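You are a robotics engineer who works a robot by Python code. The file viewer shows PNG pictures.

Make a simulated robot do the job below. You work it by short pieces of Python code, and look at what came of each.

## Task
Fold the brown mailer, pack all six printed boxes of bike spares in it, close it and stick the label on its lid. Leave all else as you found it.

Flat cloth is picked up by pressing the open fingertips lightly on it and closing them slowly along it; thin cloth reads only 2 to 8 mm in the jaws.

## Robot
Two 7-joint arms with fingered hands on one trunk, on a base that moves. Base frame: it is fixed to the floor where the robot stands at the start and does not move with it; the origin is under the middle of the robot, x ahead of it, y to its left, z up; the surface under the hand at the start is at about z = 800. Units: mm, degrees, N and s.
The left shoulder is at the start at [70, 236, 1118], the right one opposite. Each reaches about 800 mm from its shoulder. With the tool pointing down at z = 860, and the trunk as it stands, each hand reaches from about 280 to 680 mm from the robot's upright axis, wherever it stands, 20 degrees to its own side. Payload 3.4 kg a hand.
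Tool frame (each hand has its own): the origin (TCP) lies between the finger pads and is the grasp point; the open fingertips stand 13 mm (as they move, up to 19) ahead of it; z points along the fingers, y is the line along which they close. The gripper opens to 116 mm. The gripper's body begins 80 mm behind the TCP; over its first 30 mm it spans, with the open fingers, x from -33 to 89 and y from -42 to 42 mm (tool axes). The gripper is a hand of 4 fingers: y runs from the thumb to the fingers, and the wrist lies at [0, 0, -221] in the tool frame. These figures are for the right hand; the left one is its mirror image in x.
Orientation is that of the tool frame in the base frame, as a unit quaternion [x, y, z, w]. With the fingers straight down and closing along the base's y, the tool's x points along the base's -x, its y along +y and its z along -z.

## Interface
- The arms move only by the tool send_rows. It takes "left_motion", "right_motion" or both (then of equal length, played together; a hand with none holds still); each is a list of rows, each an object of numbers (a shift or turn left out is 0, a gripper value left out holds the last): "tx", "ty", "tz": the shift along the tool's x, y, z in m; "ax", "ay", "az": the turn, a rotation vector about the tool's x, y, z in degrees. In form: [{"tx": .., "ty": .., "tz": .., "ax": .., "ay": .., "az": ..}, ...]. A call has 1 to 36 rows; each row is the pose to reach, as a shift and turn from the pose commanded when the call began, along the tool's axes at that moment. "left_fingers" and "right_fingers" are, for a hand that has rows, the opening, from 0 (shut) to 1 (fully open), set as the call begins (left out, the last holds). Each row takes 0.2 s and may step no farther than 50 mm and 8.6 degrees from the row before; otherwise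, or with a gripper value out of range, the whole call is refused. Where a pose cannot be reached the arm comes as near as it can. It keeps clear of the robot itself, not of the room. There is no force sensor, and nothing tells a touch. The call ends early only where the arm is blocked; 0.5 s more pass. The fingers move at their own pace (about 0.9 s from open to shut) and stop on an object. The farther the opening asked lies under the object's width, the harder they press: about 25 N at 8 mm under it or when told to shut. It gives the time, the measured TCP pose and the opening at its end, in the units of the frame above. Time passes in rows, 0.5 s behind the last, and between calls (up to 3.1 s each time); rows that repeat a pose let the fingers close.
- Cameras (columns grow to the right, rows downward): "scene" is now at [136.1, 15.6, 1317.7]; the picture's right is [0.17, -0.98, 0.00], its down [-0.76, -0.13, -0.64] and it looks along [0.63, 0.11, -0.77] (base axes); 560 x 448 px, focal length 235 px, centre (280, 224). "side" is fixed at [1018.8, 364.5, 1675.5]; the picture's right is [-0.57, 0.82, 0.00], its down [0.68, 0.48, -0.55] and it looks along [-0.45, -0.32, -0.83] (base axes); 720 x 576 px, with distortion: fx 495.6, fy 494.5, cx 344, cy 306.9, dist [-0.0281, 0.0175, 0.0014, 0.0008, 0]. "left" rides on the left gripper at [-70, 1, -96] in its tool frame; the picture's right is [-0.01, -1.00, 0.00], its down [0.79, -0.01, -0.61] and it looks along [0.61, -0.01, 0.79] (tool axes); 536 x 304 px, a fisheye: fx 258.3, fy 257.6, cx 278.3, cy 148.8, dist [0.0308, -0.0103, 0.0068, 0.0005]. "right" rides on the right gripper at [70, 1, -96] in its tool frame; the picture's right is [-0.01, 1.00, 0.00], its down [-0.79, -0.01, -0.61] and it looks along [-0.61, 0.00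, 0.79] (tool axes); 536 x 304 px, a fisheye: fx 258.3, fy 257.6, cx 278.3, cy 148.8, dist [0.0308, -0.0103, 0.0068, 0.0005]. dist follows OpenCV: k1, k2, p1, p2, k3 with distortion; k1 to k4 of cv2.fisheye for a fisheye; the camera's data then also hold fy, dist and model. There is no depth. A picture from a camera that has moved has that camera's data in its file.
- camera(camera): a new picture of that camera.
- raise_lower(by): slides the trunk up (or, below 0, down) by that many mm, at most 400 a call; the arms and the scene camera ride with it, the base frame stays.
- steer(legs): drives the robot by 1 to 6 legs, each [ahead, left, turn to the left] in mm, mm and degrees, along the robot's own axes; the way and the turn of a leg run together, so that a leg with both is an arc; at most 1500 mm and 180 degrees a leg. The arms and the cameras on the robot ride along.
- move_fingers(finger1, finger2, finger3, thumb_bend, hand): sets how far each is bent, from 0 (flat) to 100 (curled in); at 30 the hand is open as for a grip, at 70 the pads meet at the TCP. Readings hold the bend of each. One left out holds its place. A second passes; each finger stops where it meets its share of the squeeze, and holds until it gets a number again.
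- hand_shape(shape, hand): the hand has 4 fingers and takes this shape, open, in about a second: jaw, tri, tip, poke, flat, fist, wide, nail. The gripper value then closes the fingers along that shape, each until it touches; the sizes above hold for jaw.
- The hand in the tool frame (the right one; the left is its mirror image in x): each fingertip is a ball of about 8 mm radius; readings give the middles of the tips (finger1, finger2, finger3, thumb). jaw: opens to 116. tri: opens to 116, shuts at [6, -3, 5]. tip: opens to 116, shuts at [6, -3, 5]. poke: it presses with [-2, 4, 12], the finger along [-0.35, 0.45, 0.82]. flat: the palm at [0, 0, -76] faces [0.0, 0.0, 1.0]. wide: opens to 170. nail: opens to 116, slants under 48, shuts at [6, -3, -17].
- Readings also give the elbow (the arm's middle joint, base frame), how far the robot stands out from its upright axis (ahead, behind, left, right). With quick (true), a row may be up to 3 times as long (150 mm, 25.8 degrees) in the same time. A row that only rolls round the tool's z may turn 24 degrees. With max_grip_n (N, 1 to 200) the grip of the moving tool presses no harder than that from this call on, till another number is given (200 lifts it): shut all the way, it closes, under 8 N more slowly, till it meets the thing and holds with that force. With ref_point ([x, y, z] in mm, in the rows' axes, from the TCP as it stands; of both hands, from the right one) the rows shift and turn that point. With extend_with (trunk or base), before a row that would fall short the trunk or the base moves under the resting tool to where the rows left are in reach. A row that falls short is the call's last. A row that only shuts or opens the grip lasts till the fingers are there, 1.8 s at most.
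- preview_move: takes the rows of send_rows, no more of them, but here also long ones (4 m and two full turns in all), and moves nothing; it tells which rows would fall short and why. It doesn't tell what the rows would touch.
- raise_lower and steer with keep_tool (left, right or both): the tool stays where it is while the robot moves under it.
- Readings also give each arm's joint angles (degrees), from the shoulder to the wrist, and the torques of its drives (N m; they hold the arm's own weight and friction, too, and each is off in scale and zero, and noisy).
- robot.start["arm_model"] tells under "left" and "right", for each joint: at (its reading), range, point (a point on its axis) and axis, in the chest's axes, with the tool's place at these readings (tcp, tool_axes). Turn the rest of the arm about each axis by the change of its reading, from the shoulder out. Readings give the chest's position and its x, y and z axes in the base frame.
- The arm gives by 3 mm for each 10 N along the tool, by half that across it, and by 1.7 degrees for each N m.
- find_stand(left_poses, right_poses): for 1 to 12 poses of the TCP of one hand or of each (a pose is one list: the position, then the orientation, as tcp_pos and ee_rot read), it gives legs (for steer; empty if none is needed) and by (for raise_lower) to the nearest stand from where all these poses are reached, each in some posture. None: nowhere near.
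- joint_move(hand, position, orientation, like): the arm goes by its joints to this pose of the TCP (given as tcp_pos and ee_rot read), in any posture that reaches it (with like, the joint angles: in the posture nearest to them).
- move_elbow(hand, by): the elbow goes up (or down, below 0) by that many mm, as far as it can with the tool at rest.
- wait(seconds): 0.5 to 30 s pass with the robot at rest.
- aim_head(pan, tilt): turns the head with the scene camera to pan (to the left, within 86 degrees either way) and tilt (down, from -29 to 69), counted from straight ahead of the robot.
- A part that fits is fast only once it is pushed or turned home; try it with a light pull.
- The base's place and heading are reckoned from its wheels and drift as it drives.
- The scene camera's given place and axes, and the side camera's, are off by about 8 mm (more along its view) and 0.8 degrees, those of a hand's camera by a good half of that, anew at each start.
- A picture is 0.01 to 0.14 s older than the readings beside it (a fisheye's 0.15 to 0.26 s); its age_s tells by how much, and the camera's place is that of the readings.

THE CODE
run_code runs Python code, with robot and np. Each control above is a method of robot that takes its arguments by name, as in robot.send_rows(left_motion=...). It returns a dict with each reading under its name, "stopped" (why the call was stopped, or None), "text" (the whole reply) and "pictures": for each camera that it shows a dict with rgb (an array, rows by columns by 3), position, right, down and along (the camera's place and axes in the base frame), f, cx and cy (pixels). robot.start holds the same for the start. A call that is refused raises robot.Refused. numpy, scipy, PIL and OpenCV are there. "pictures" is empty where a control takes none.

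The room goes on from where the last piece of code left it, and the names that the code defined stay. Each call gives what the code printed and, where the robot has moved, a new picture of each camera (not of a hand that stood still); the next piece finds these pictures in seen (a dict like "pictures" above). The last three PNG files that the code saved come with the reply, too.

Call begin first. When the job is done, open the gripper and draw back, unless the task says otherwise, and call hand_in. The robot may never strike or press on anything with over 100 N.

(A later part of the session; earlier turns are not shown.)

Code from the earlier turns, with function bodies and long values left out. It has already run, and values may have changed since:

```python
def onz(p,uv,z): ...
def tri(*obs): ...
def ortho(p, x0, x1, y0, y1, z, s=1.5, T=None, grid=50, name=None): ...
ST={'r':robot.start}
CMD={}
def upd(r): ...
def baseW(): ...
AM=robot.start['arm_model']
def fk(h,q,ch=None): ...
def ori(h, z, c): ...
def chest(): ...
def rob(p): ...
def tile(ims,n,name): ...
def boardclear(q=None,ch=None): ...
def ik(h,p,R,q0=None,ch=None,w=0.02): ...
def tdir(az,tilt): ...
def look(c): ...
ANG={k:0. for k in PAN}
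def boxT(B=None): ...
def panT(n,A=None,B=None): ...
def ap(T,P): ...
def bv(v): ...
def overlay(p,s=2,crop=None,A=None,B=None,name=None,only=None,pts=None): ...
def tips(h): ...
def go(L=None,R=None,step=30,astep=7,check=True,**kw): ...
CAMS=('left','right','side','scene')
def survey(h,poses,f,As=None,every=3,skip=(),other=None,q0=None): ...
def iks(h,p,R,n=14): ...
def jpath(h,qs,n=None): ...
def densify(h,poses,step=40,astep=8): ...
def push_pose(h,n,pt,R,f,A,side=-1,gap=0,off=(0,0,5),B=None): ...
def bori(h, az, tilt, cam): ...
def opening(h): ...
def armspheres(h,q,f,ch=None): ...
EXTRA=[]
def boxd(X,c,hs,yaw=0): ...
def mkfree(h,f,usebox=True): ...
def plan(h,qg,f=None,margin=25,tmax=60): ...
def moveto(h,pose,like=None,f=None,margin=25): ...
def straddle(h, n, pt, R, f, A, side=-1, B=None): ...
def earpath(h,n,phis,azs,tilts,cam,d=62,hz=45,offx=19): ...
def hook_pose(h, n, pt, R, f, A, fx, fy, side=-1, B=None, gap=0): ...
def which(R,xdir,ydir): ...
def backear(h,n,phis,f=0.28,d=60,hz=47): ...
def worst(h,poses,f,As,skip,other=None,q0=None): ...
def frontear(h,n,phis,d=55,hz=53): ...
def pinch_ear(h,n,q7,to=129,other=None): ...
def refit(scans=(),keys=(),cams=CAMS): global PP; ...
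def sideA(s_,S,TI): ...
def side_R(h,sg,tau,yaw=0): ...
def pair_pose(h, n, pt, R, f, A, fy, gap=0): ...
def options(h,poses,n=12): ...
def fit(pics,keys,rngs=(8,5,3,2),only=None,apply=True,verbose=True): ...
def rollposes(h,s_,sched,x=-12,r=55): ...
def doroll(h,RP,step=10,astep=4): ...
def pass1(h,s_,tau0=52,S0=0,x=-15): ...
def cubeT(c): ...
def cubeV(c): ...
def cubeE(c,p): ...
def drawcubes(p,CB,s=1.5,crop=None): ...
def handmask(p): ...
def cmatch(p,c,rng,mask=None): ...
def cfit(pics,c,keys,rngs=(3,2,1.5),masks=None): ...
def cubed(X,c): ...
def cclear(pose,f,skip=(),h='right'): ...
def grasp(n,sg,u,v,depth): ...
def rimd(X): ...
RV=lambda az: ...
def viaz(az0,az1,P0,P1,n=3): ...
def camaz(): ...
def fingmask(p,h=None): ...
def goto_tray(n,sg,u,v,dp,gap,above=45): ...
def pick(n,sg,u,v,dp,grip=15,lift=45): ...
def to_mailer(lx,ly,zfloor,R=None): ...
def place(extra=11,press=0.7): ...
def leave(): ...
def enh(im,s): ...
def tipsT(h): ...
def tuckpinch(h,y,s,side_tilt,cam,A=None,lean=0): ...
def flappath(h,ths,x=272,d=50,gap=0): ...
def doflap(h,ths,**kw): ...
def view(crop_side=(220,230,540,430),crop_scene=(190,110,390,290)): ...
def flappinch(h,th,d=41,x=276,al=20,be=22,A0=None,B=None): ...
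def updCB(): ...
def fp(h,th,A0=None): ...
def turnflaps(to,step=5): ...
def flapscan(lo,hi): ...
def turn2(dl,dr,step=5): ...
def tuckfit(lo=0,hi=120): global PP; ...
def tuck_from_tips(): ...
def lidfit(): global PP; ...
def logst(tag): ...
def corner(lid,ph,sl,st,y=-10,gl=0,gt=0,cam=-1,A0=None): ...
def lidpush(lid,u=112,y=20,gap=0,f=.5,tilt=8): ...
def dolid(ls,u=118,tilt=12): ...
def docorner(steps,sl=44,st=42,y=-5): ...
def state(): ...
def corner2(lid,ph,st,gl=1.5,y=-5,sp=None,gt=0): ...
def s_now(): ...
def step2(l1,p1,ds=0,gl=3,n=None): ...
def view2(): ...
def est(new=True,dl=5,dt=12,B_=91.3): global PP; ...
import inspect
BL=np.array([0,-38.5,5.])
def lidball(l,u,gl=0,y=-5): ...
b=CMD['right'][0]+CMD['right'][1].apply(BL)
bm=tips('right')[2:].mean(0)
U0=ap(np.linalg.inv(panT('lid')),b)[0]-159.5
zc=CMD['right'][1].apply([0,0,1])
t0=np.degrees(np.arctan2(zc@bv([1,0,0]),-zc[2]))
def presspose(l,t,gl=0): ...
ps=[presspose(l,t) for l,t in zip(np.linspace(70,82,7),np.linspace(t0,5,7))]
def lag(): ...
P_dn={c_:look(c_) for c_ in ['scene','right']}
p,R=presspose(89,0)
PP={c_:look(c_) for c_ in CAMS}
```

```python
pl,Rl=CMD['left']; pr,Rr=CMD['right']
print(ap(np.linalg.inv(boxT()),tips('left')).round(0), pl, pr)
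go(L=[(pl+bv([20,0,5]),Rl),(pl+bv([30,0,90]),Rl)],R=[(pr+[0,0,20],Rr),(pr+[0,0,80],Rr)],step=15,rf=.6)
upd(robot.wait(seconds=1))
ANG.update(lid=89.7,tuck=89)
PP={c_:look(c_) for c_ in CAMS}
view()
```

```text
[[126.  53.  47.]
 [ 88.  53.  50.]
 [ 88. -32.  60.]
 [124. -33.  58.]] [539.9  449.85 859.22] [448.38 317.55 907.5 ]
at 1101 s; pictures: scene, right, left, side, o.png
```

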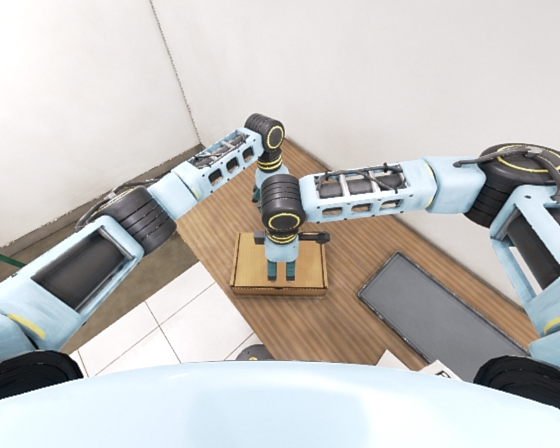

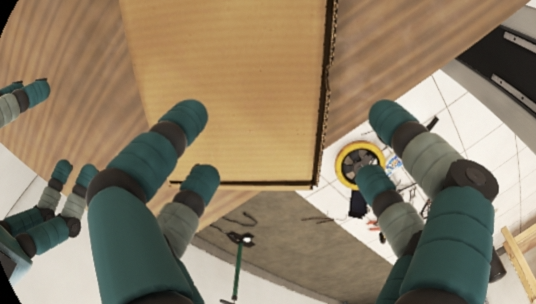

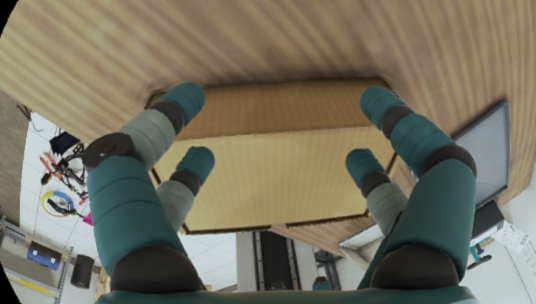

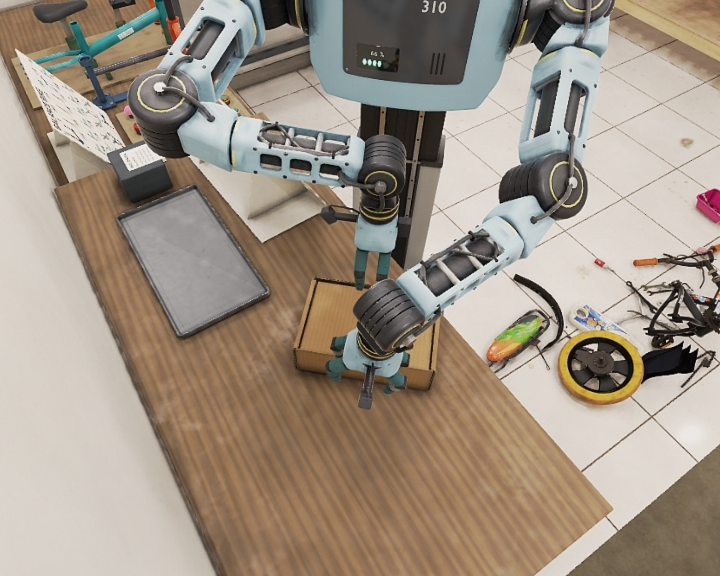

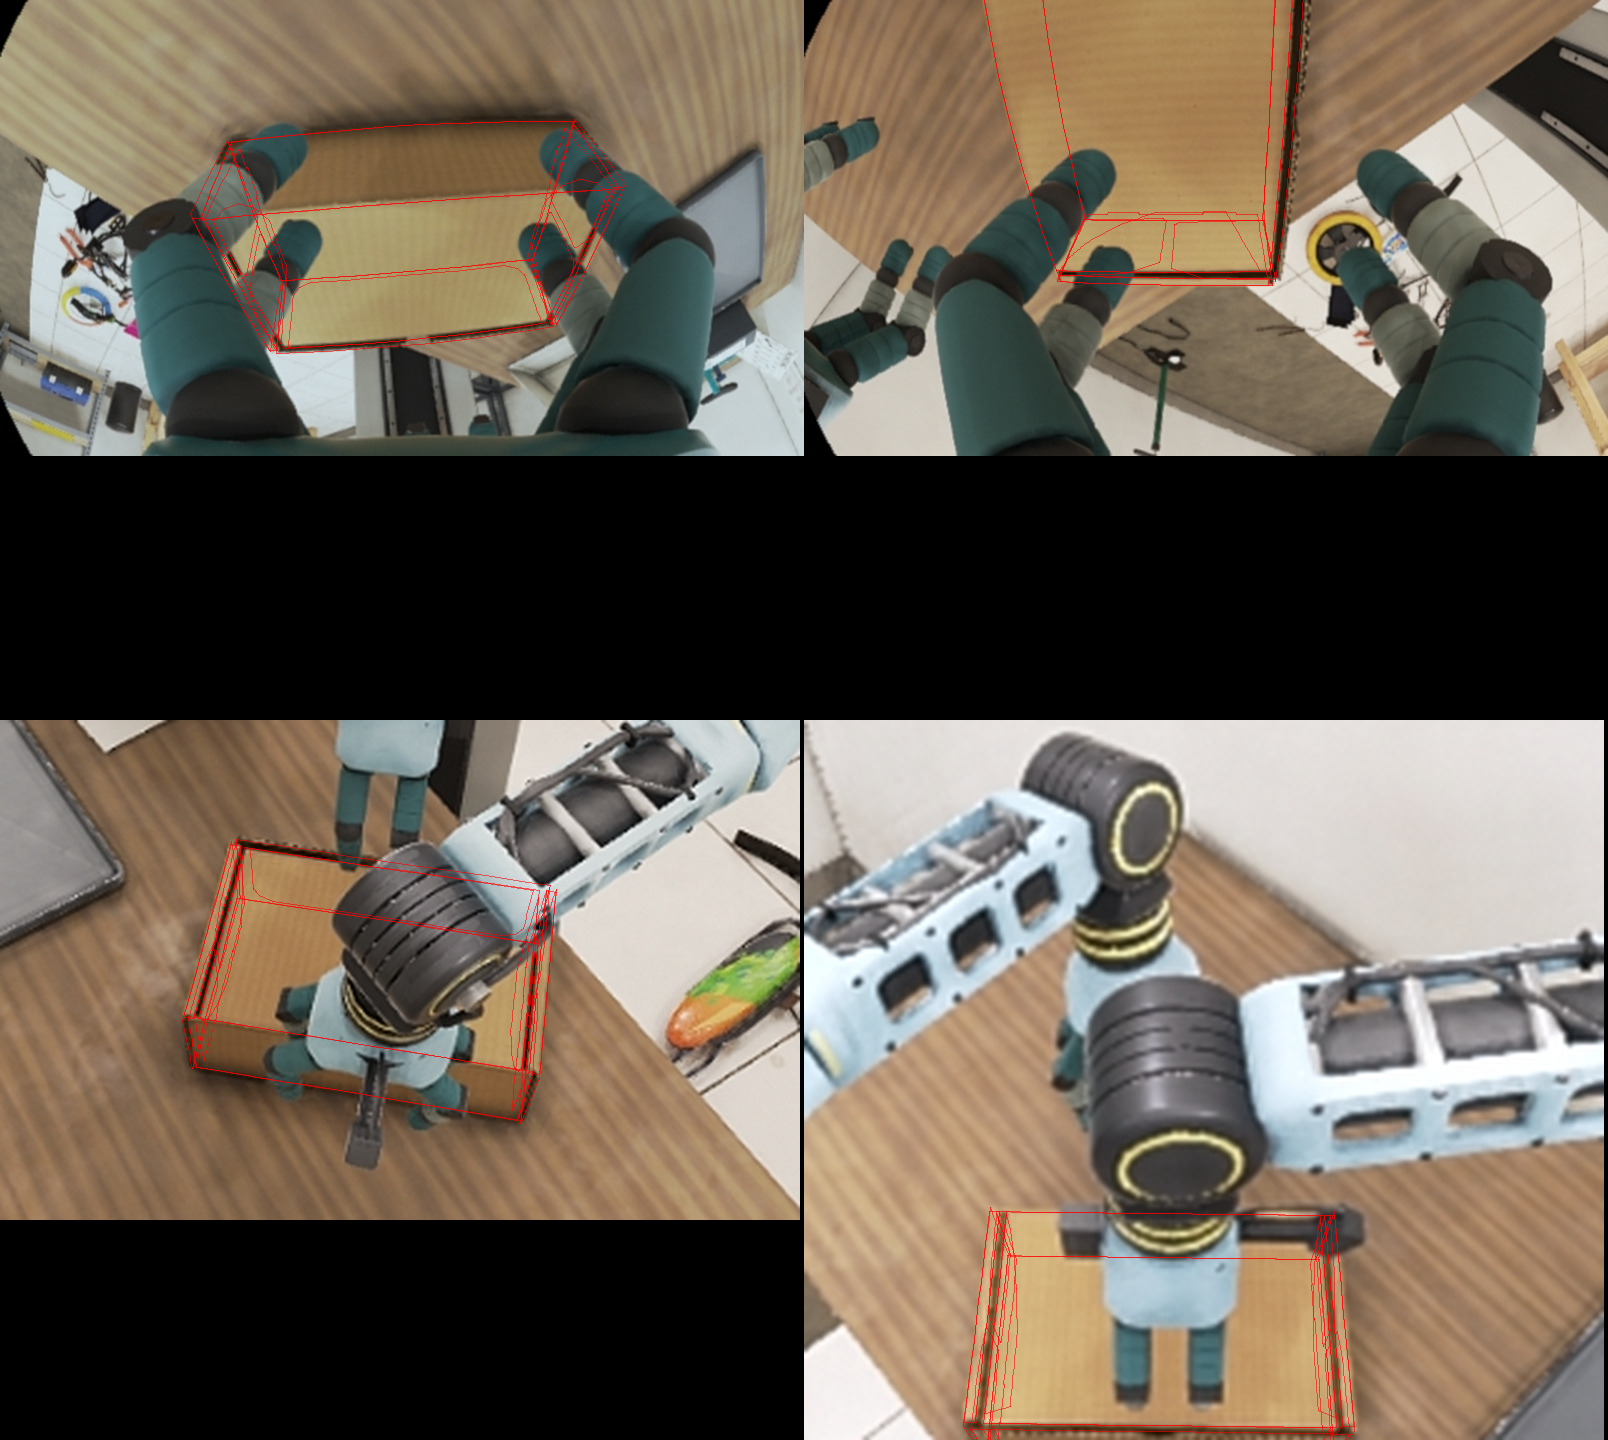

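```python
from PIL import Image
p=PP['side']
im=Image.fromarray(p['rgb']).crop((60,100,220,240)).resize((1280,1120),Image.LANCZOS); im.save('a.png')
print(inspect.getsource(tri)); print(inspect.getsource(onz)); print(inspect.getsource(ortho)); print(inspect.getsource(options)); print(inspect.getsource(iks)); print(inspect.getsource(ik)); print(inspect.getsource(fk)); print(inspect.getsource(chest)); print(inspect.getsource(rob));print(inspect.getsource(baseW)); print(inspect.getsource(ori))
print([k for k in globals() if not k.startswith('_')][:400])
```

```text
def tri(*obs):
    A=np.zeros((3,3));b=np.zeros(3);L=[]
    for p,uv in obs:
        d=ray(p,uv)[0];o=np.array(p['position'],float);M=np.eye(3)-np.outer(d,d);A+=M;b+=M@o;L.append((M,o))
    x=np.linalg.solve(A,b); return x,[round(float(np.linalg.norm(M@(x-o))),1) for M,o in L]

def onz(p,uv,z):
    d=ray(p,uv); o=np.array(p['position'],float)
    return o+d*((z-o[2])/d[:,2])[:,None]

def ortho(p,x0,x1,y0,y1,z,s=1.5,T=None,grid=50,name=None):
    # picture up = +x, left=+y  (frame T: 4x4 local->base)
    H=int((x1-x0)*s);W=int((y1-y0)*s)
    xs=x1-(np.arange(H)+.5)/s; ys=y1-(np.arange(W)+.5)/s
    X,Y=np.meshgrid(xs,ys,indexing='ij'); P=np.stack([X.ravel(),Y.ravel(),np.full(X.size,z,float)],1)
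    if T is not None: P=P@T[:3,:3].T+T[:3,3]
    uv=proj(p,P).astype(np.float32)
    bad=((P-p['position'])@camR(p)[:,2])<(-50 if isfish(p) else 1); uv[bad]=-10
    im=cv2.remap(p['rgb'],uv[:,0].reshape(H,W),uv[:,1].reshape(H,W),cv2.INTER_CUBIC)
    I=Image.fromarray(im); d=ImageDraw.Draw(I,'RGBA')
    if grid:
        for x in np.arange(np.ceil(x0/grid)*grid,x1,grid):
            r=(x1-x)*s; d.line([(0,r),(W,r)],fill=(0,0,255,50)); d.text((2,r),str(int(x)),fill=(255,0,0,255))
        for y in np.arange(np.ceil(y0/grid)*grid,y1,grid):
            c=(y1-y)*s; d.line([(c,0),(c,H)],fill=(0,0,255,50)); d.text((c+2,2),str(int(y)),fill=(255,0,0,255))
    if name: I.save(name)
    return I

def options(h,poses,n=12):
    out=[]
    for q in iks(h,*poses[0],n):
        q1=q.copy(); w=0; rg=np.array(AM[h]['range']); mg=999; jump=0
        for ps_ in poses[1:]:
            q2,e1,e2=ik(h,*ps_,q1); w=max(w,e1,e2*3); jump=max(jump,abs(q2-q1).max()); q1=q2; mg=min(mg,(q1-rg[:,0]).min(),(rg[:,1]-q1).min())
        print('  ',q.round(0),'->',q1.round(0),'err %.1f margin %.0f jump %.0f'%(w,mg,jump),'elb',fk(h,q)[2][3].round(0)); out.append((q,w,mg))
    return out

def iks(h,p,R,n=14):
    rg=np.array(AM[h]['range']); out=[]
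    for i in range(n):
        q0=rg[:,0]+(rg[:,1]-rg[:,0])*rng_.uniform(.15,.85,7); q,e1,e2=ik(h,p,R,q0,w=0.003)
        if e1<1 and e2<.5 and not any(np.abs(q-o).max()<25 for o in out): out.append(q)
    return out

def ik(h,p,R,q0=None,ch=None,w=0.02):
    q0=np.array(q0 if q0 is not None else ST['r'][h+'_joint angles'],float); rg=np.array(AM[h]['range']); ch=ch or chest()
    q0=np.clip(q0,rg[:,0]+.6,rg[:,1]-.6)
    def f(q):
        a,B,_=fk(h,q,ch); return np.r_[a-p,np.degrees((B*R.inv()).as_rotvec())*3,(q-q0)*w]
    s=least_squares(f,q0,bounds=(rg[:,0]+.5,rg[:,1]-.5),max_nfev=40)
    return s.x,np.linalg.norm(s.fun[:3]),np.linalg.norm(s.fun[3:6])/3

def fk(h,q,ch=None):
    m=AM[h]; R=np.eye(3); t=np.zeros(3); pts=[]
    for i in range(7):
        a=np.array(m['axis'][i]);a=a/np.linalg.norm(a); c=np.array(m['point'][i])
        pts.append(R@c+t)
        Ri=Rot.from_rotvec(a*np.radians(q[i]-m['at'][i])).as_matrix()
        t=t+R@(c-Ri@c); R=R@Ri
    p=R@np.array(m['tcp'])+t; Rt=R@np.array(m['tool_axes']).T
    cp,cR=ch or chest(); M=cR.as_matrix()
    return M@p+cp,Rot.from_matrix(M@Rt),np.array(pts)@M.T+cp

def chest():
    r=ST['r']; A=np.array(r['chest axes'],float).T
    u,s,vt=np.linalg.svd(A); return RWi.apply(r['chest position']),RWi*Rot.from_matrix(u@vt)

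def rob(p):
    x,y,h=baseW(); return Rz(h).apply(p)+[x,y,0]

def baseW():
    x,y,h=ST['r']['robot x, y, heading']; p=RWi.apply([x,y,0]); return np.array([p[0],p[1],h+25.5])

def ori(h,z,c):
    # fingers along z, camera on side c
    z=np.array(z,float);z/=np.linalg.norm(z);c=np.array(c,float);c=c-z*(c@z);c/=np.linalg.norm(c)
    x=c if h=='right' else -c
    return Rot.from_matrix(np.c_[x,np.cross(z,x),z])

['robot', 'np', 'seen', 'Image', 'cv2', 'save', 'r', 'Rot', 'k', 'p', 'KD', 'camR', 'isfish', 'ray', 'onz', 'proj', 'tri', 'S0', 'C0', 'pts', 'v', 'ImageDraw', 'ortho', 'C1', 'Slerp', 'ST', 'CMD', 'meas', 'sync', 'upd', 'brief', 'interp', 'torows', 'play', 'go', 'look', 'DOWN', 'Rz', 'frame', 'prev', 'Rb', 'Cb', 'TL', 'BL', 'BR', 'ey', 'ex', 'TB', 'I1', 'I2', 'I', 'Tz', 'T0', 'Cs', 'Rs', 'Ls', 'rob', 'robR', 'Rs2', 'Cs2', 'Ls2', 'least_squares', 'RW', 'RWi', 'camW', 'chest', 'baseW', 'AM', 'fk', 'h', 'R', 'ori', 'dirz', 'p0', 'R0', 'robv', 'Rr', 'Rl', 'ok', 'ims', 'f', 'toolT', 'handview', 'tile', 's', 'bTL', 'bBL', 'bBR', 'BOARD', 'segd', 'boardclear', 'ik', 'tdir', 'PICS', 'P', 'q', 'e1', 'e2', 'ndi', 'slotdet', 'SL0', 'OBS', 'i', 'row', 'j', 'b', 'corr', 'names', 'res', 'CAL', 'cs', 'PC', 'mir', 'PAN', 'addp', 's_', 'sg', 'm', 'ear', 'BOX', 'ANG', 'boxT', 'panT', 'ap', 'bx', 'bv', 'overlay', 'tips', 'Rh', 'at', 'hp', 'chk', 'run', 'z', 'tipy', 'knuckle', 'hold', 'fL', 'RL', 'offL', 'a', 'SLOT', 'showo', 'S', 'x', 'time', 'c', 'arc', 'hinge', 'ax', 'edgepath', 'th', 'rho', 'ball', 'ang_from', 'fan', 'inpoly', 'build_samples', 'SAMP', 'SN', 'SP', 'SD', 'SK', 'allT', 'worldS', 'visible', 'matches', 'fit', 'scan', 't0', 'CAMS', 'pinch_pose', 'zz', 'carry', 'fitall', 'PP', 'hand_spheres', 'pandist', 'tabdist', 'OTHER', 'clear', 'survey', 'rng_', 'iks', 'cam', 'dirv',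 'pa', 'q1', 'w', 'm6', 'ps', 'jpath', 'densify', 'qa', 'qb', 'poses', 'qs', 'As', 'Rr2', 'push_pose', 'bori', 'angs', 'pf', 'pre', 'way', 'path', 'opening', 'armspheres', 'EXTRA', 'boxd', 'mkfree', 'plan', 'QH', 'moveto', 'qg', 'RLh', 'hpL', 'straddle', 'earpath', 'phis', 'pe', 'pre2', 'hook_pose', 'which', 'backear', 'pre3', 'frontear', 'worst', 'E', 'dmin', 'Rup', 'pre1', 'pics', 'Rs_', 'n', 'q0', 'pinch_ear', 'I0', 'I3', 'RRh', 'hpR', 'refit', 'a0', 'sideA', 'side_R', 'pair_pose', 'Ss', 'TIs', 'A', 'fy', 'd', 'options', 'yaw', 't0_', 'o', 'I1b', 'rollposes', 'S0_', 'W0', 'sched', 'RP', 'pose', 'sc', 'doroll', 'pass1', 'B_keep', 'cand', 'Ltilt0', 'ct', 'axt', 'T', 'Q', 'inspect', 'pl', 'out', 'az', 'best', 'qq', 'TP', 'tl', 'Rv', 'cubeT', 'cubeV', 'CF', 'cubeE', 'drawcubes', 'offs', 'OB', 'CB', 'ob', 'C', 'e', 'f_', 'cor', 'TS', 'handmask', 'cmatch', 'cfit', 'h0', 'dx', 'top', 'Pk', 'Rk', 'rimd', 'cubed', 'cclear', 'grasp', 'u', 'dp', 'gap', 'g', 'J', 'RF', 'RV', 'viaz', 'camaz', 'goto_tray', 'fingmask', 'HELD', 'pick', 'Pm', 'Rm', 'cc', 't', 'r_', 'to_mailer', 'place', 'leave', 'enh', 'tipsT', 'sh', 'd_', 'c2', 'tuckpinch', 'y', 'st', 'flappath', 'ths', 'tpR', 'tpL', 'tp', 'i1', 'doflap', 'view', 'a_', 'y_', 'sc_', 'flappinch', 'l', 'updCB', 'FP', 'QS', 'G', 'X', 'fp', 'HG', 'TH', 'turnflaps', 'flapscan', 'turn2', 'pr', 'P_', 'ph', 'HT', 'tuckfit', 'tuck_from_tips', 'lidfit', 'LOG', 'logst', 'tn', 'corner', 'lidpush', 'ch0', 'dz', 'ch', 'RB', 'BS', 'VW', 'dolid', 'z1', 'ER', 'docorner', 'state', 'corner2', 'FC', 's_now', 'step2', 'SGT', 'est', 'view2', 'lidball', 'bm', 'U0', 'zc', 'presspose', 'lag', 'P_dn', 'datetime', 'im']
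at 1101 s; pictures: a.png
```

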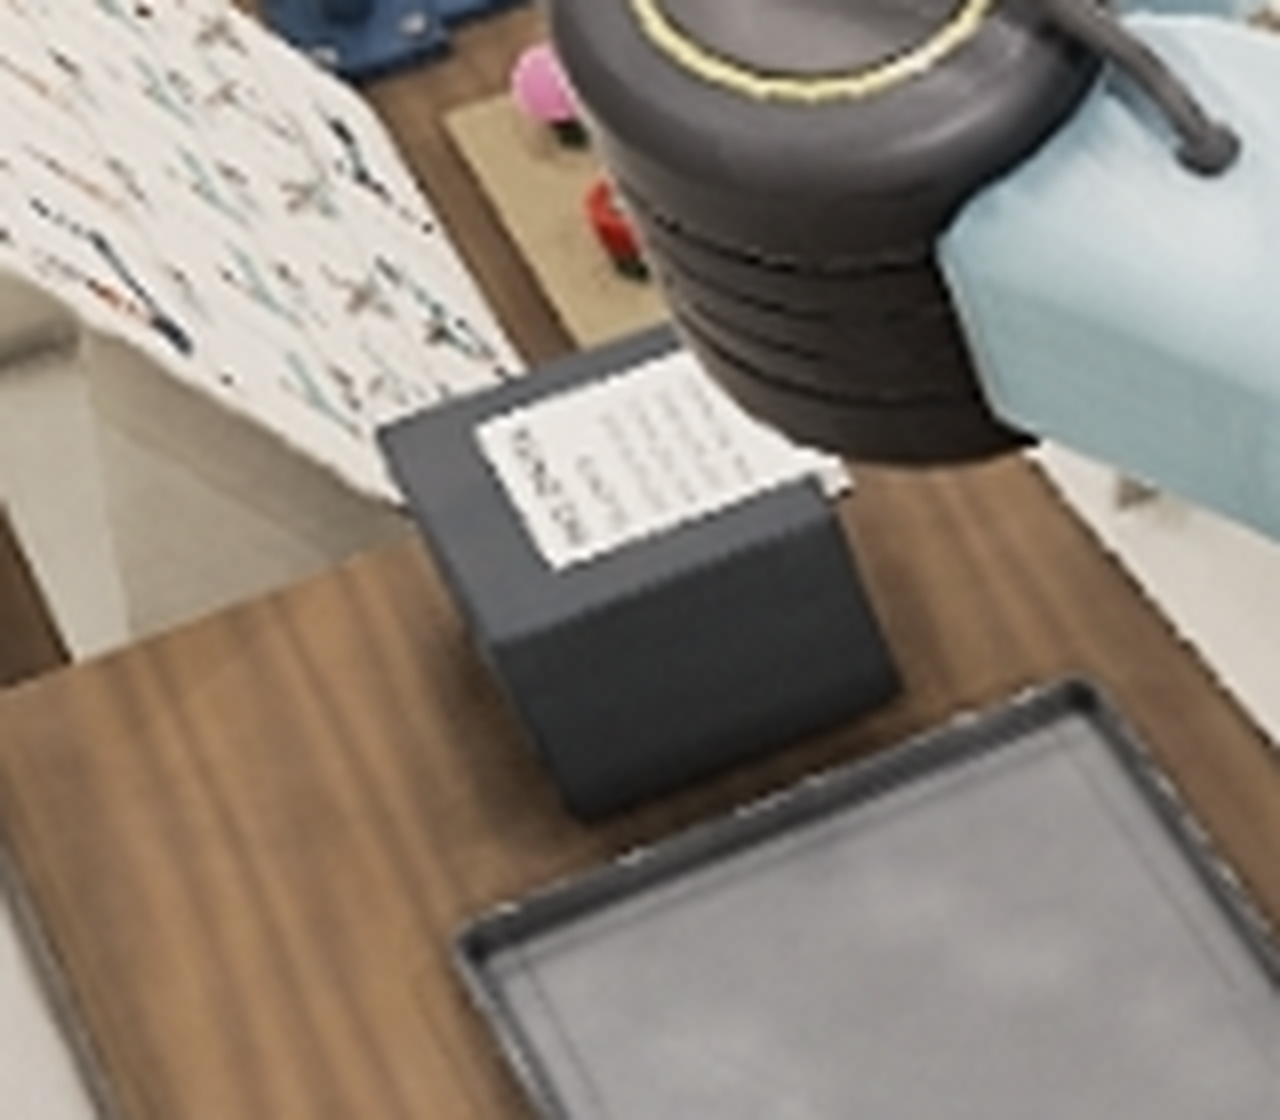

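```python
p=PP['side']
def S(u,v): return np.array([60+u/8-.5+0,100+v/8-.5])
bot=onz(p,np.array([S(580,825),S(905,690)]),800); print('bottom',bot.round(0))
for z in (890,900,910):
    print(z,onz(p,np.array([S(490,645),S(830,500),S(378,432),S(558,570),S(475,428),S(852,487)]),z).round(0).tolist())
print(baseW(),chest()[0],ST['r']['right_joint angles'],ST['r']['left_joint angles'],EXTRA)
print(AM['right']['range'])
```

```text
bottom [[ 776. -276.  800.]
 [ 669. -283.  800.]]
890 [[777.0, -255.0, 890.0], [671.0, -266.0, 890.0], [780.0, -366.0, 890.0], [750.0, -277.0, 890.0], [754.0, -353.0, 890.0], [663.0, -268.0, 890.0]]
900 [[777.0, -242.0, 900.0], [672.0, -252.0, 900.0], [780.0, -352.0, 900.0], [751.0, -263.0, 900.0], [754.0, -339.0, 900.0], [665.0, -255.0, 900.0]]
910 [[776.0, -229.0, 910.0], [673.0, -239.0, 910.0], [780.0, -337.0, 910.0], [751.0, -250.0, 910.0], [754.0, -324.0, 910.0], [666.0, -241.0, 910.0]]
[229.53  61.4   50.2 ] [ 232.7    61.02 1313.8 ] [78.5, 20.3, -98.7, 113.0, 74.6, -82.7, -85.3] [58.9, 3.1, -60.9, 54.2, 59.2, -91.4, 131.5] []
[[-66.0, 170.0], [-23.0, 147.0], [-147.0, 147.0], [2.0, 144.0], [-164.0, 164.0], [-115.0, 115.0], [-172.0, 172.0]]
at 1101 s; pictures: none, as the robot has not moved
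```

```python
d=mkfree('right',.6)
def tryp(P,R,h='right',n=10,f=.6):
    dd=mkfree(h,f)
    for q in iks(h,np.array(P,float),R,n):
        rg=np.array(AM[h]['range']); print('   ',q.round(0),'clear %.0f'%dd(q),'margin %.0f'%min((q-rg[:,0]).min(),(rg[:,1]-q).min()),'elb',fk(h,q)[2][3].round(0))
for P,az,t,c in [((700,-230,960),-90,0,(0,1,0)),((700,-230,960),-90,20,(0,1,0)),((690,-200,940),-90,50,(0,0,1)),((700,-280,960),0,0,(1,0,0)),((700,-280,960),0,0,(-1,0,0)),((660,-300,880),-90,85,(-1,0,0)),((660,-300,880),-90,85,(1,0,0))]:
    print(P,az,t,c); tryp(P,ori('right',tdir(az,t),c))
```

```text
(700, -230, 960) -90 0 (0, 1, 0)
    [  51.  137. -109.  121.  -84.   37. -154.] clear 47 margin 10 elb [ 521. -284. 1422.]
    [ -36.  136.  -74.  121. -108.  -25.  -97.] clear 47 margin 11 elb [ 690.  -89. 1452.]
    [ 12. 132. -94. 121. 138. -14.  -1.] clear 47 margin 15 elb [ 606. -209. 1471.]
    [  65.  142. -112.  121.   88.  -48.   26.] clear 47 margin 5 elb [ 487. -303. 1386.]
    [-22. 133. -79. 121.  55.  17.  94.] clear 47 margin 14 elb [ 669. -126. 1467.]
    [  5. 132. -91. 121. -24.  12. 163.] clear 47 margin 9 elb [ 620. -194. 1473.]
(700, -230, 960) -90 20 (0, 1, 0)
    [-33. 138. -62. 128.  57.  -8. 105.] clear 52 margin 9 elb [ 684.  -81. 1464.]
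    [-39. 141. -60. 128.  27.  -5. 138.] clear 52 margin 6 elb [ 691.  -59. 1458.]
    [  18.  128.  -86.  128. -109.   38. -111.] clear 52 margin 16 elb [ 611. -221. 1452.]
    [ -14.   -3.   69.  128.   -7. -113.  -21.] clear -6 margin 2 elb [ 428.  -91. 1045.]
    [ -43.   11.   59.  128.   22. -109.   10.] clear 32 margin 6 elb [ 408. -217. 1110.]
    [ -65.   25.   56.  128. -139.   97. -150.] clear 52 margin 1 elb [ 428. -288. 1200.]
    [ 73.   1. 115. 128. 116.  62.  96.] clear 52 margin 16 elb [ 645.  141. 1224.]
    [ -9. 131. -72. 128.  72. -24.  79.] clear 52 margin 16 elb [ 651. -158. 1469.]
(690, -200, 940) -90 50 (0, 0, 1)
    [  72.  100. -125.  123.   54.  -96.  -93.] clear 67 margin 19 elb [ 651. -235. 1305.]
    [ -58.   54.   22.  123. -150.  114.   66.] clear 67 margin 1 elb [ 559. -274. 1212.]
    [ -5. -22.  54. 123. 122.  91. -14.] clear -29 margin 1 elb [ 389.    9. 1052.]
    [ 161.   78.  138.  123. -117.   84.   94.] clear 67 margin 9 elb [ 687. -188. 1343.]
    [ 90.  -7. 140. 123.  34.   9.   7.] clear 67 margin 7 elb [ 621.  181. 1291.]
    [  56.   98. -110.  123. -124.   94.   88.] clear 67 margin 21 elb [ 658. -228. 1313.]
    [ -30.    5.   33.  123.  -30. -114. -169.] clear -24 margin 1 elb [ 411. -153. 1068.]
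    [ -26.  104.  -36.  123. -115.   81.   95.] clear 67 margin 21 elb [ 692. -178. 1349.]
    [ -7. -21.  53. 123. -57. -92. 167.] clear -26 margin 2 elb [ 388.    1. 1051.]
(700, -280, 960) 0 0 (1, 0, 0)
    [106.  42. 112. 113.  91.  55. 167.] clear 37 margin 5 elb [ 729.  -31. 1354.]
    [ -56.   15.   73.  113. -123.   96.  -89.] clear 37 margin 10 elb [ 396. -261. 1164.]
    [   8.  130.  -99.  113.   -5.   16. -131.] clear 37 margin 17 elb [ 617. -205. 1465.]
    [105.  42. 112. 113. -88. -56. -13.] clear 37 margin 31 elb [ 730.  -28. 1351.]
    [ 169.   51.   89.  113.   36.   19. -165.] clear 37 margin 1 elb [ 652. -167. 1460.]
    [ -37.  130.  -80.  113. -112.  -31.   -7.] clear 37 margin 17 elb [ 694. -111. 1435.]
    [ 53.  22. 113. 113. -56. -97.   0.] clear 37 margin 18 elb [ 676.   23. 1158.]
    [  50.  138. -112.  113.  -72.   35.  -80.] clear 37 margin 9 elb [ 518. -283. 1426.]
(700, -280, 960) 0 0 (-1, 0, 0)
    [  37.  135. -109.  113.  -60.   27.   93.] clear 37 margin 12 elb [ 550. -262. 1446.]
    [ -8. 129. -92. 113.  33.  19.  18.] clear 37 margin 18 elb [ 649. -171. 1461.]
    [  17.  131. -102.  113.  -26.   18.   68.] clear 37 margin 16 elb [ 597. -224. 1463.]
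    [101.  41. 113. 113.  94.  59. -13.] clear 37 margin 31 elb [ 731.  -20. 1338.]
    [149.  50.  98. 113.  63.  28.  -4.] clear 37 margin 21 elb [ 686. -123. 1443.]
    [  -4.  129.  -94.  113. -157.  -17. -154.] clear 37 margin 7 elb [ 639. -181. 1463.]
    [124.  47. 107. 113. -99. -43. 168.] clear 37 margin 4 elb [ 717.  -68. 1400.]
(660, -300, 880) -90 85 (-1, 0, 0)
    [  54.   58. -146.   86. -104.   90. -167.] clear -19 margin 1 elb [ 702.  -97. 1201.]
    [-31.   7.  26.  86. 126. 105. 121.] clear -25 margin 10 elb [ 418. -157. 1068.]
    [ -32.   10.   23.   86.  -51. -107.  -57.] clear -26 margin 8 elb [ 425. -167. 1072.]
    [  20.  -22.   98.   86. -124.  -53.  -59.] clear -19 margin 1 elb [ 455.   75. 1063.]
    [ 49.  -6. 139.  86.  -5.  40. 157.] clear -19 margin 8 elb [ 573.  115. 1117.]
    [ 169.  114.  122.   86.   40. -112.   -1.] clear -19 margin 1 elb [ 635. -200. 1178.]
(660, -300, 880) -90 85 (1, 0, 0)
    [-21.  -7.  43.  86. -74. -91. 115.] clear -29 margin 16 elb [ 396.  -91. 1051.]
    [ 54.   0. 146.  86. 159. -42. 167.] clear -19 margin 1 elb [ 601.  109. 1132.]
    [ 169.  114.  122.   86. -140.  112.   -1.] clear -19 margin 1 elb [ 635. -200. 1178.]
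    [ 38. -15. 123.  86.  23.  42. -41.] clear -19 margin 8 elb [ 520.  111. 1092.]
    [-13. -14.  55.  86.  95.  82. -67.] clear -19 margin 9 elb [ 395.  -46. 1046.]
    [  23.  -21.  103.   86. -129.  -51.  123.] clear -19 margin 2 elb [ 464.   83. 1067.]
    [ -35.   17.   16.   86.  -41. -112.  128.] clear -19 margin 3 elb [ 445. -191. 1084.]
at 1101 s; pictures: none, as the robot has not moved
```

```python
EXTRA[:]=[([800,-600,930],[120,180,150],0)]   # the second white board, kept clear of
Pv=(np.array([690,-190,950.]),ori('right',tdir(-90,50),(0,0,1)))
qg,_,_=ik('right',*Pv,[72,100,-125,123,54,-96,-93]); print(qg.round(0))
qs=plan('right',qg,.6,30); print([q.round(0) for q in qs])
poses,_=jpath('right',qs) if False else (None,None)
```

```text
[  73.  100. -124.  124.   55.  -98.  -93.]
[array([  73.,  100., -124.,  124.,   55.,  -98.,  -93.])]
at 1101 s; pictures: none, as the robot has not moved
```

```python
moveto('right',Pv,like=qg,f=.6,margin=30); upd(robot.wait(seconds=.5))
print(ST['r']['right_joint angles'],boardclear(),chest()[0])
V1=look('right'); Image.fromarray(V1['rgb']).resize((1608,912),Image.LANCZOS).save('a.png')
ortho(V1,600,820,-430,-230,874,4,grid=20,name='b.png')
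```

```text
[71.2, 100.3, -121.8, 124.6, 55.2, -98.0, -93.0] 97.37883958485094 [ 233.84   59.79 1313.1 ]
at 1106 s; pictures: scene, right, side, a.png, b.png
```

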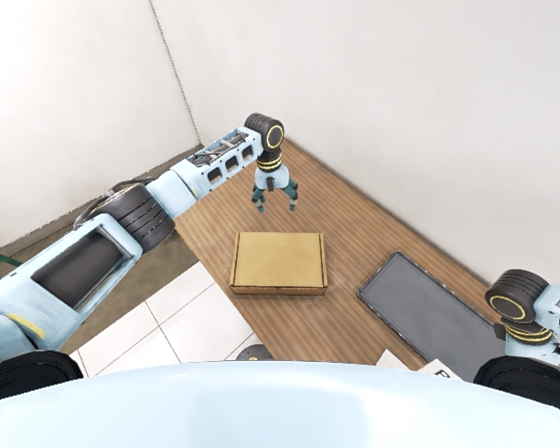

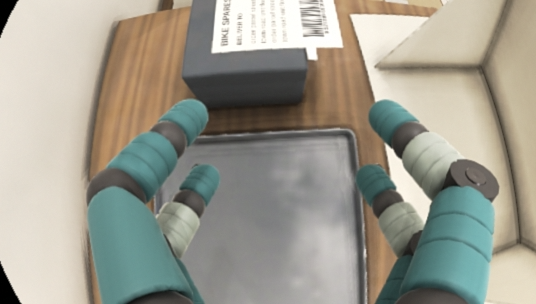

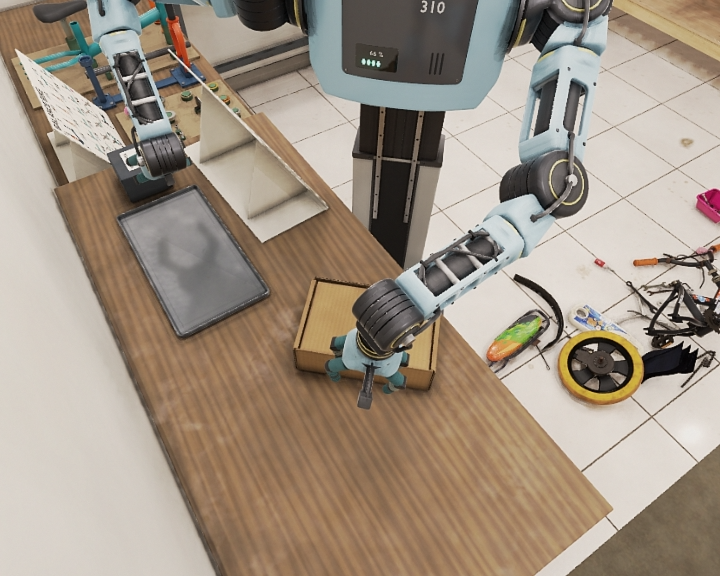

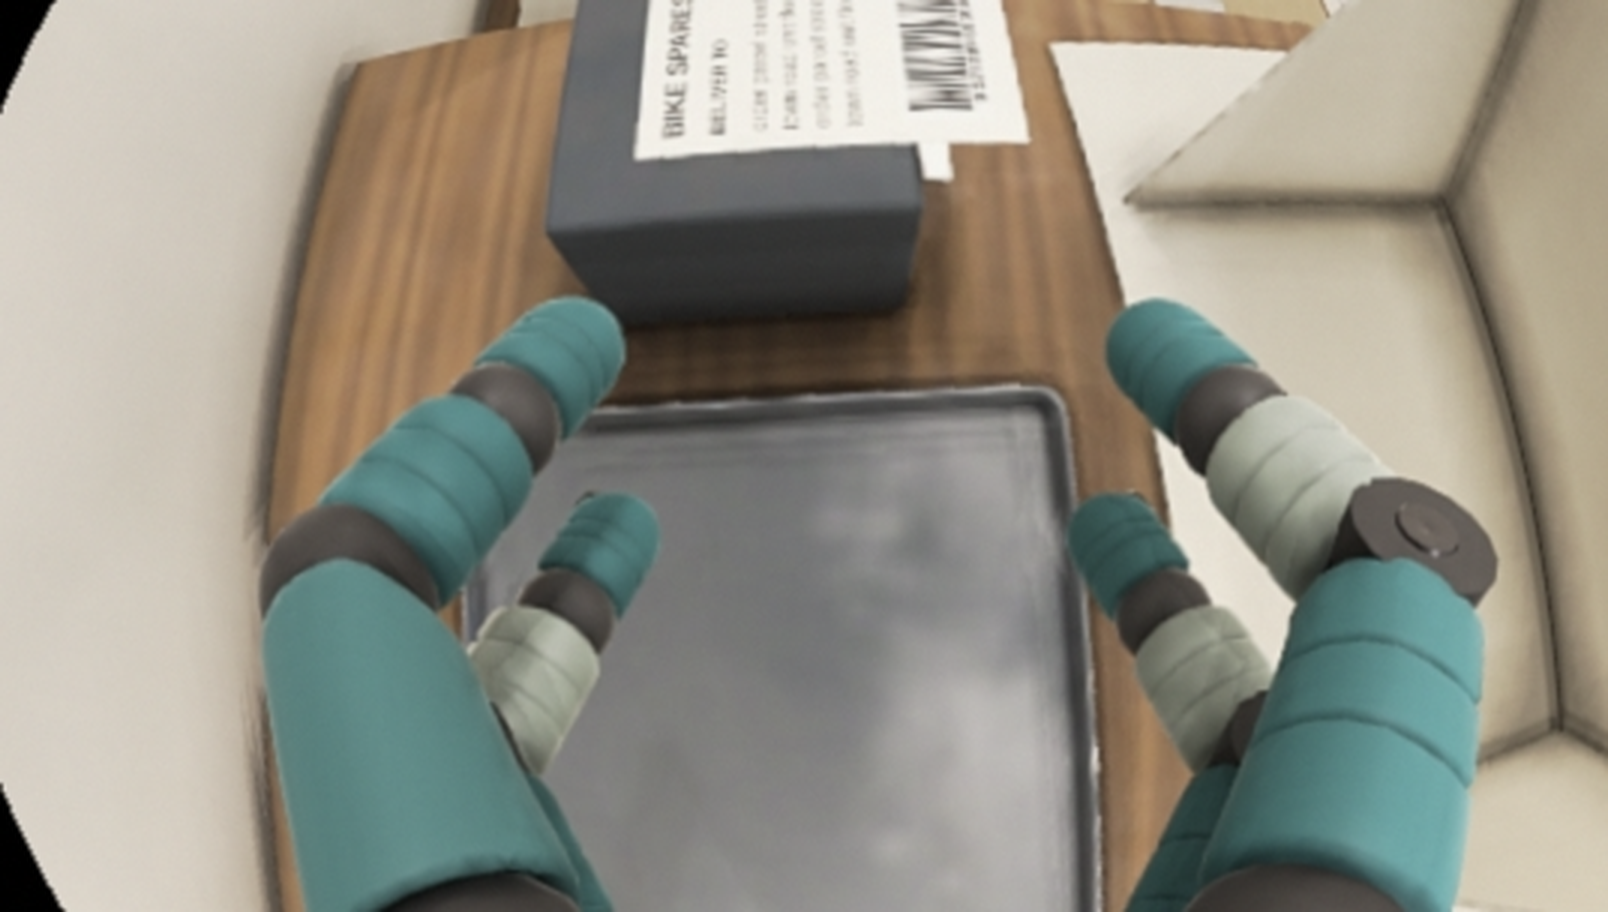

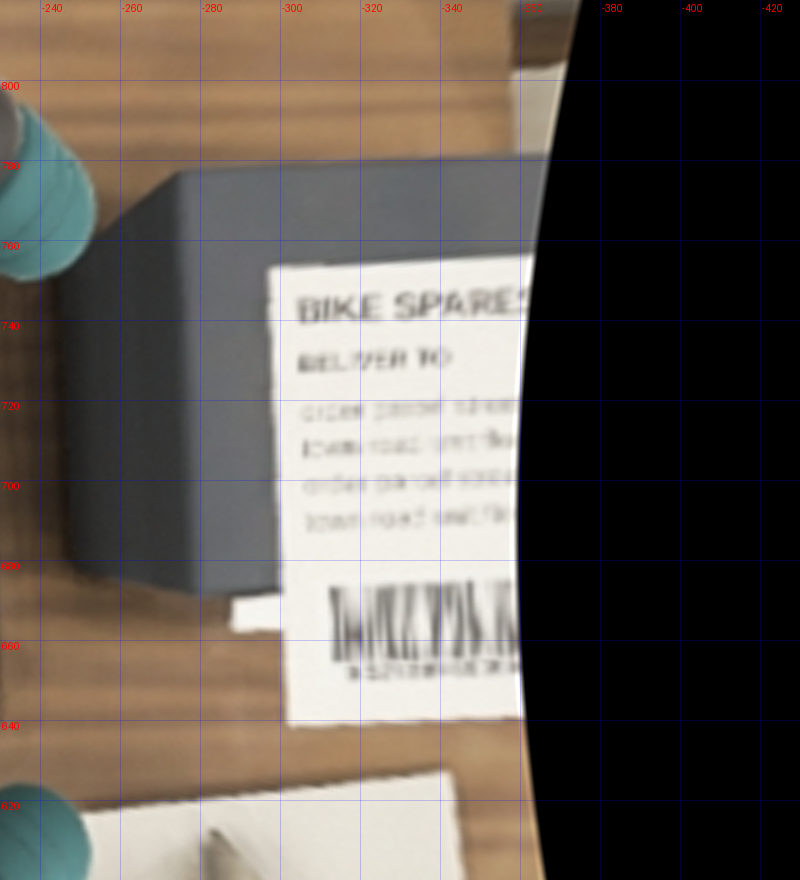

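```python
Pv2=(np.array([680,-275,960.]),ori('right',tdir(-90,55),(0,0,1)))
go(R=[Pv2],step=30); upd(robot.wait(seconds=.5)); print(ST['r']['right_joint angles'],boardclear())
V2=look('right'); Image.fromarray(V2['rgb']).resize((1608,912),Image.LANCZOS).save('a.png')
ortho(V2,600,820,-430,-230,874,4,grid=20,name='b.png')
for P,t in [((680,-220,900),85),((680,-220,920),95)]:
    q,e1,e2=ik('right',np.array(P,float),ori('right',tdir(-90,t),(0,0,1))); print(q.round(0),e1,e2,mkfree('right',.6)(q))
```

```text
[63.7, 111.0, -122.3, 124.4, 46.5, -93.2, -98.5] 77.67987264717584
[  46.   63. -120.   89.   68. -109.  -81.] 0.008593749596608283 0.0046189419719629395 20.286121797727205
[  49.   58. -127.   83.   74. -114.  -80.] 0.008901770319706596 0.006098075615272377 1.7681425931592543
at 1108 s; pictures: scene, right, side, a.png, b.png
```

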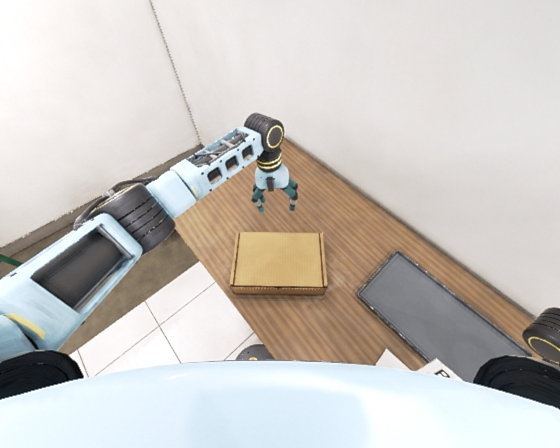

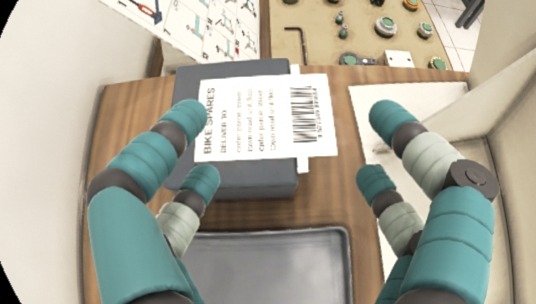

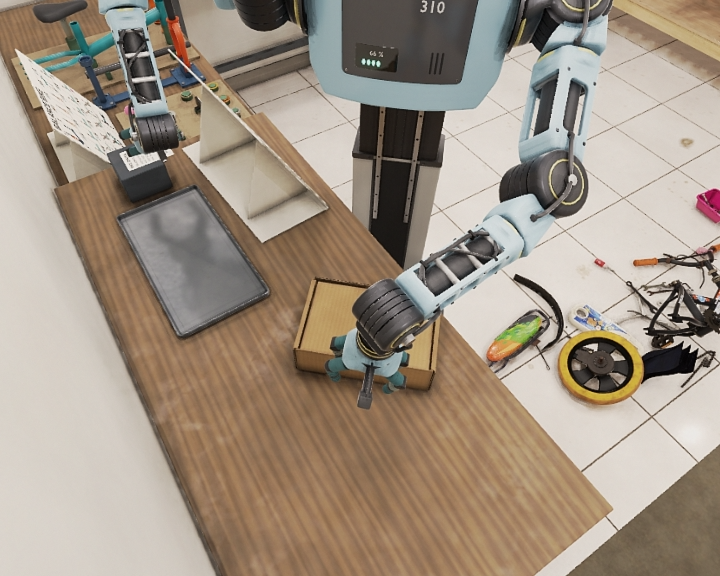

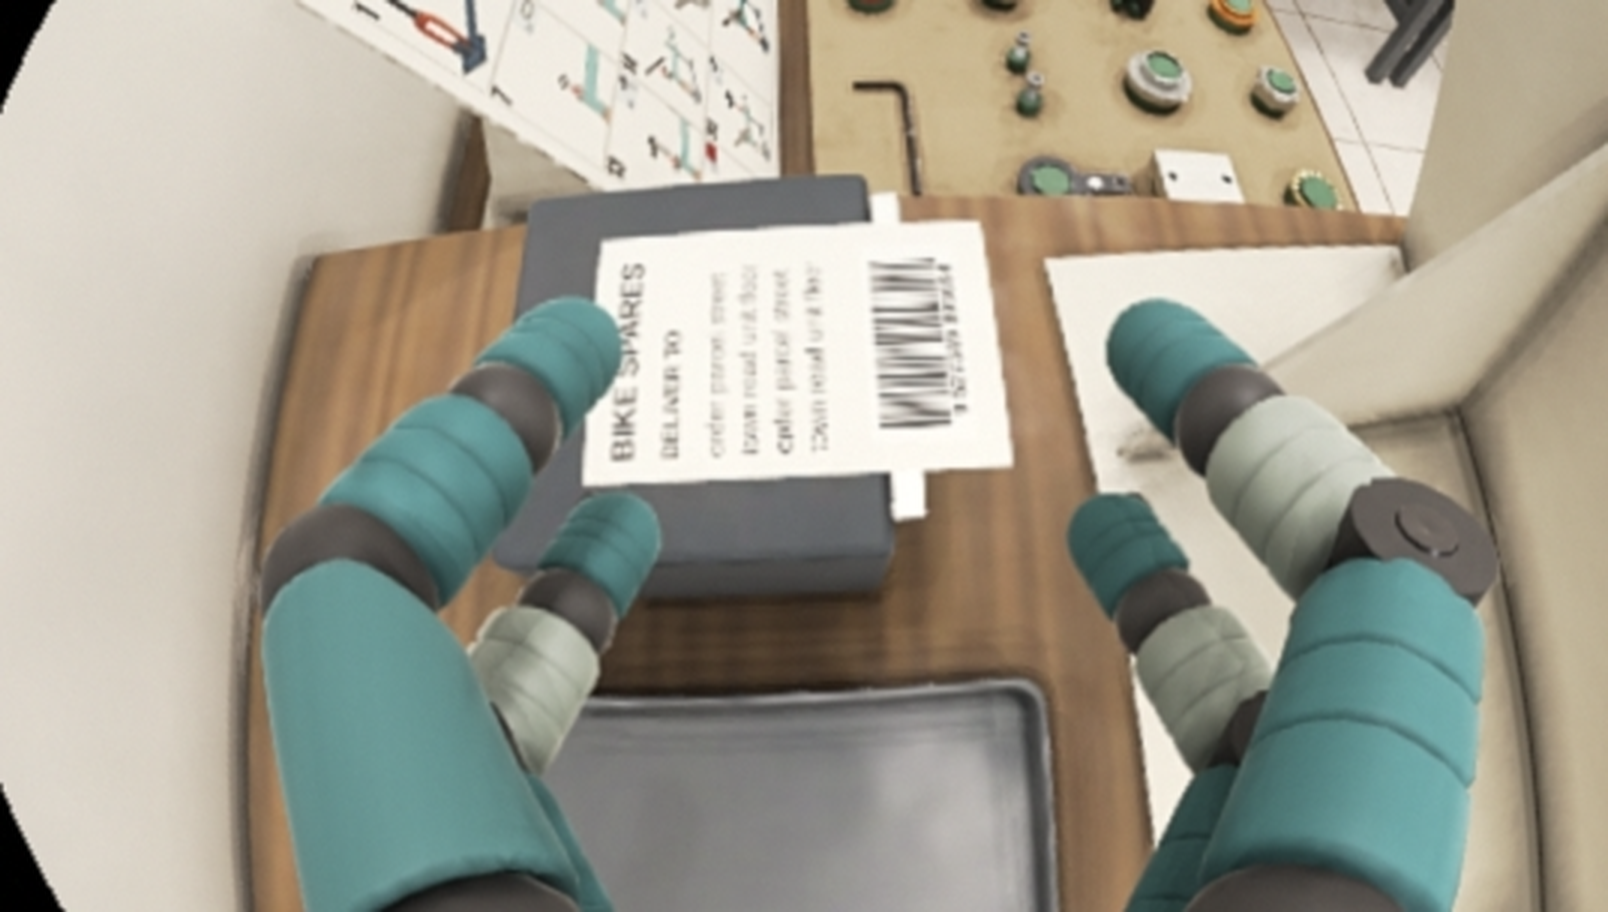

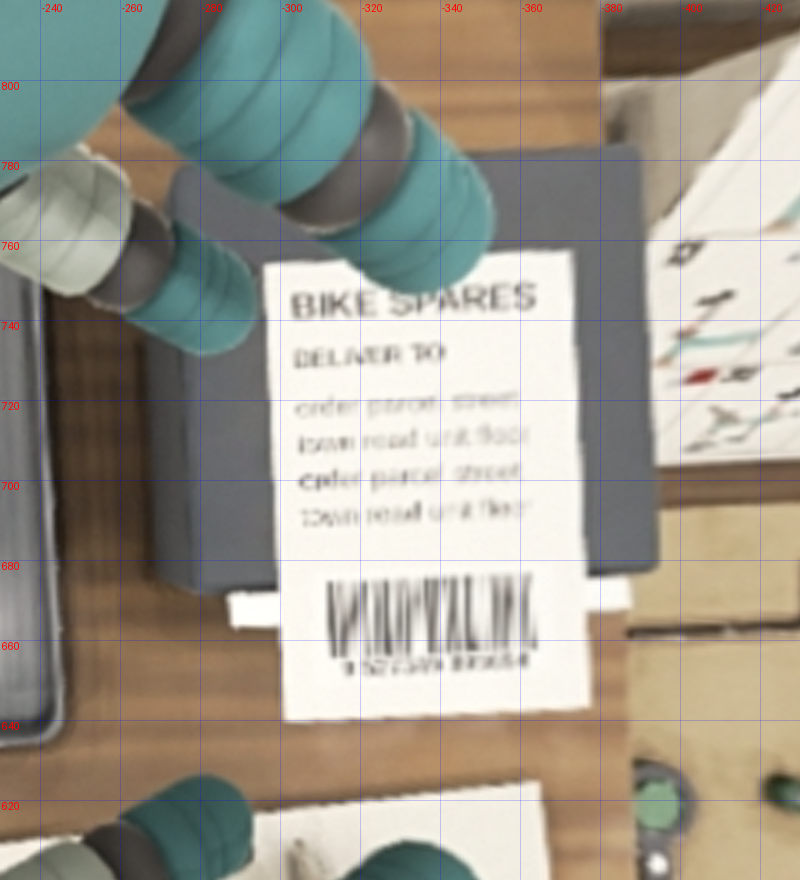

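```python
u3=lambda u,v: np.array([(u+.5)/3-.5,(v+.5)/3-.5])
for n,a,b in [('label near-top',(635,159),(582,486)),('label near-bottom',(1029,142),(1013,465)),('bar out',(952,180),(926,517)),('bar in',(921,180),(893,520)),('plate corner',(1050,43),(1045,259)),('gusset tip',(1125,203),(1118,457)),('gusset root',(1444,204),(1457,408))]:
    x,e=tri((V1,u3(*a)),(V2,u3(*b))); print(n,x.round(1),e)
Pv3=(np.array([670,-225,900.]),ori('right',tdir(-90,80),(0,0,1)))
go(R=[(np.array([675,-225,955.]),ori('right',tdir(-90,65),(0,0,1))),Pv3],step=30); upd(robot.wait(seconds=.5)); print(ST['r']['right_joint angles'],boardclear())
V3=look('right'); Image.fromarray(V3['rgb']).resize((1608,912),Image.LANCZOS).save('a.png')
Image.fromarray(look('side')['rgb']).crop((90,30,350,260)).resize((1300,1150),Image.LANCZOS).save('b.png')
```

```text
label near-top [ 751.8 -294.6  878.4] [0.5, 0.5]
label near-bottom [ 639.6 -300.7  876. ] [0.4, 0.4]
bar out [ 662.8 -287.3  874.9] [0.4, 0.4]
bar in [ 671.4 -286.4  876.1] [0.2, 0.2]
plate corner [ 602.  -408.5  803.2] [0.5, 0.5]
gusset tip [ 583.6 -323.5  807.2] [0.7, 0.7]
gusset root [ 400.  -348.5  798.1] [0.5, 0.5]
[49.2, 67.0, -122.8, 95.2, 66.8, -104.8, -78.8] 90.64258730361544
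at 1110 s; pictures: scene, right, side, a.png, b.png
```

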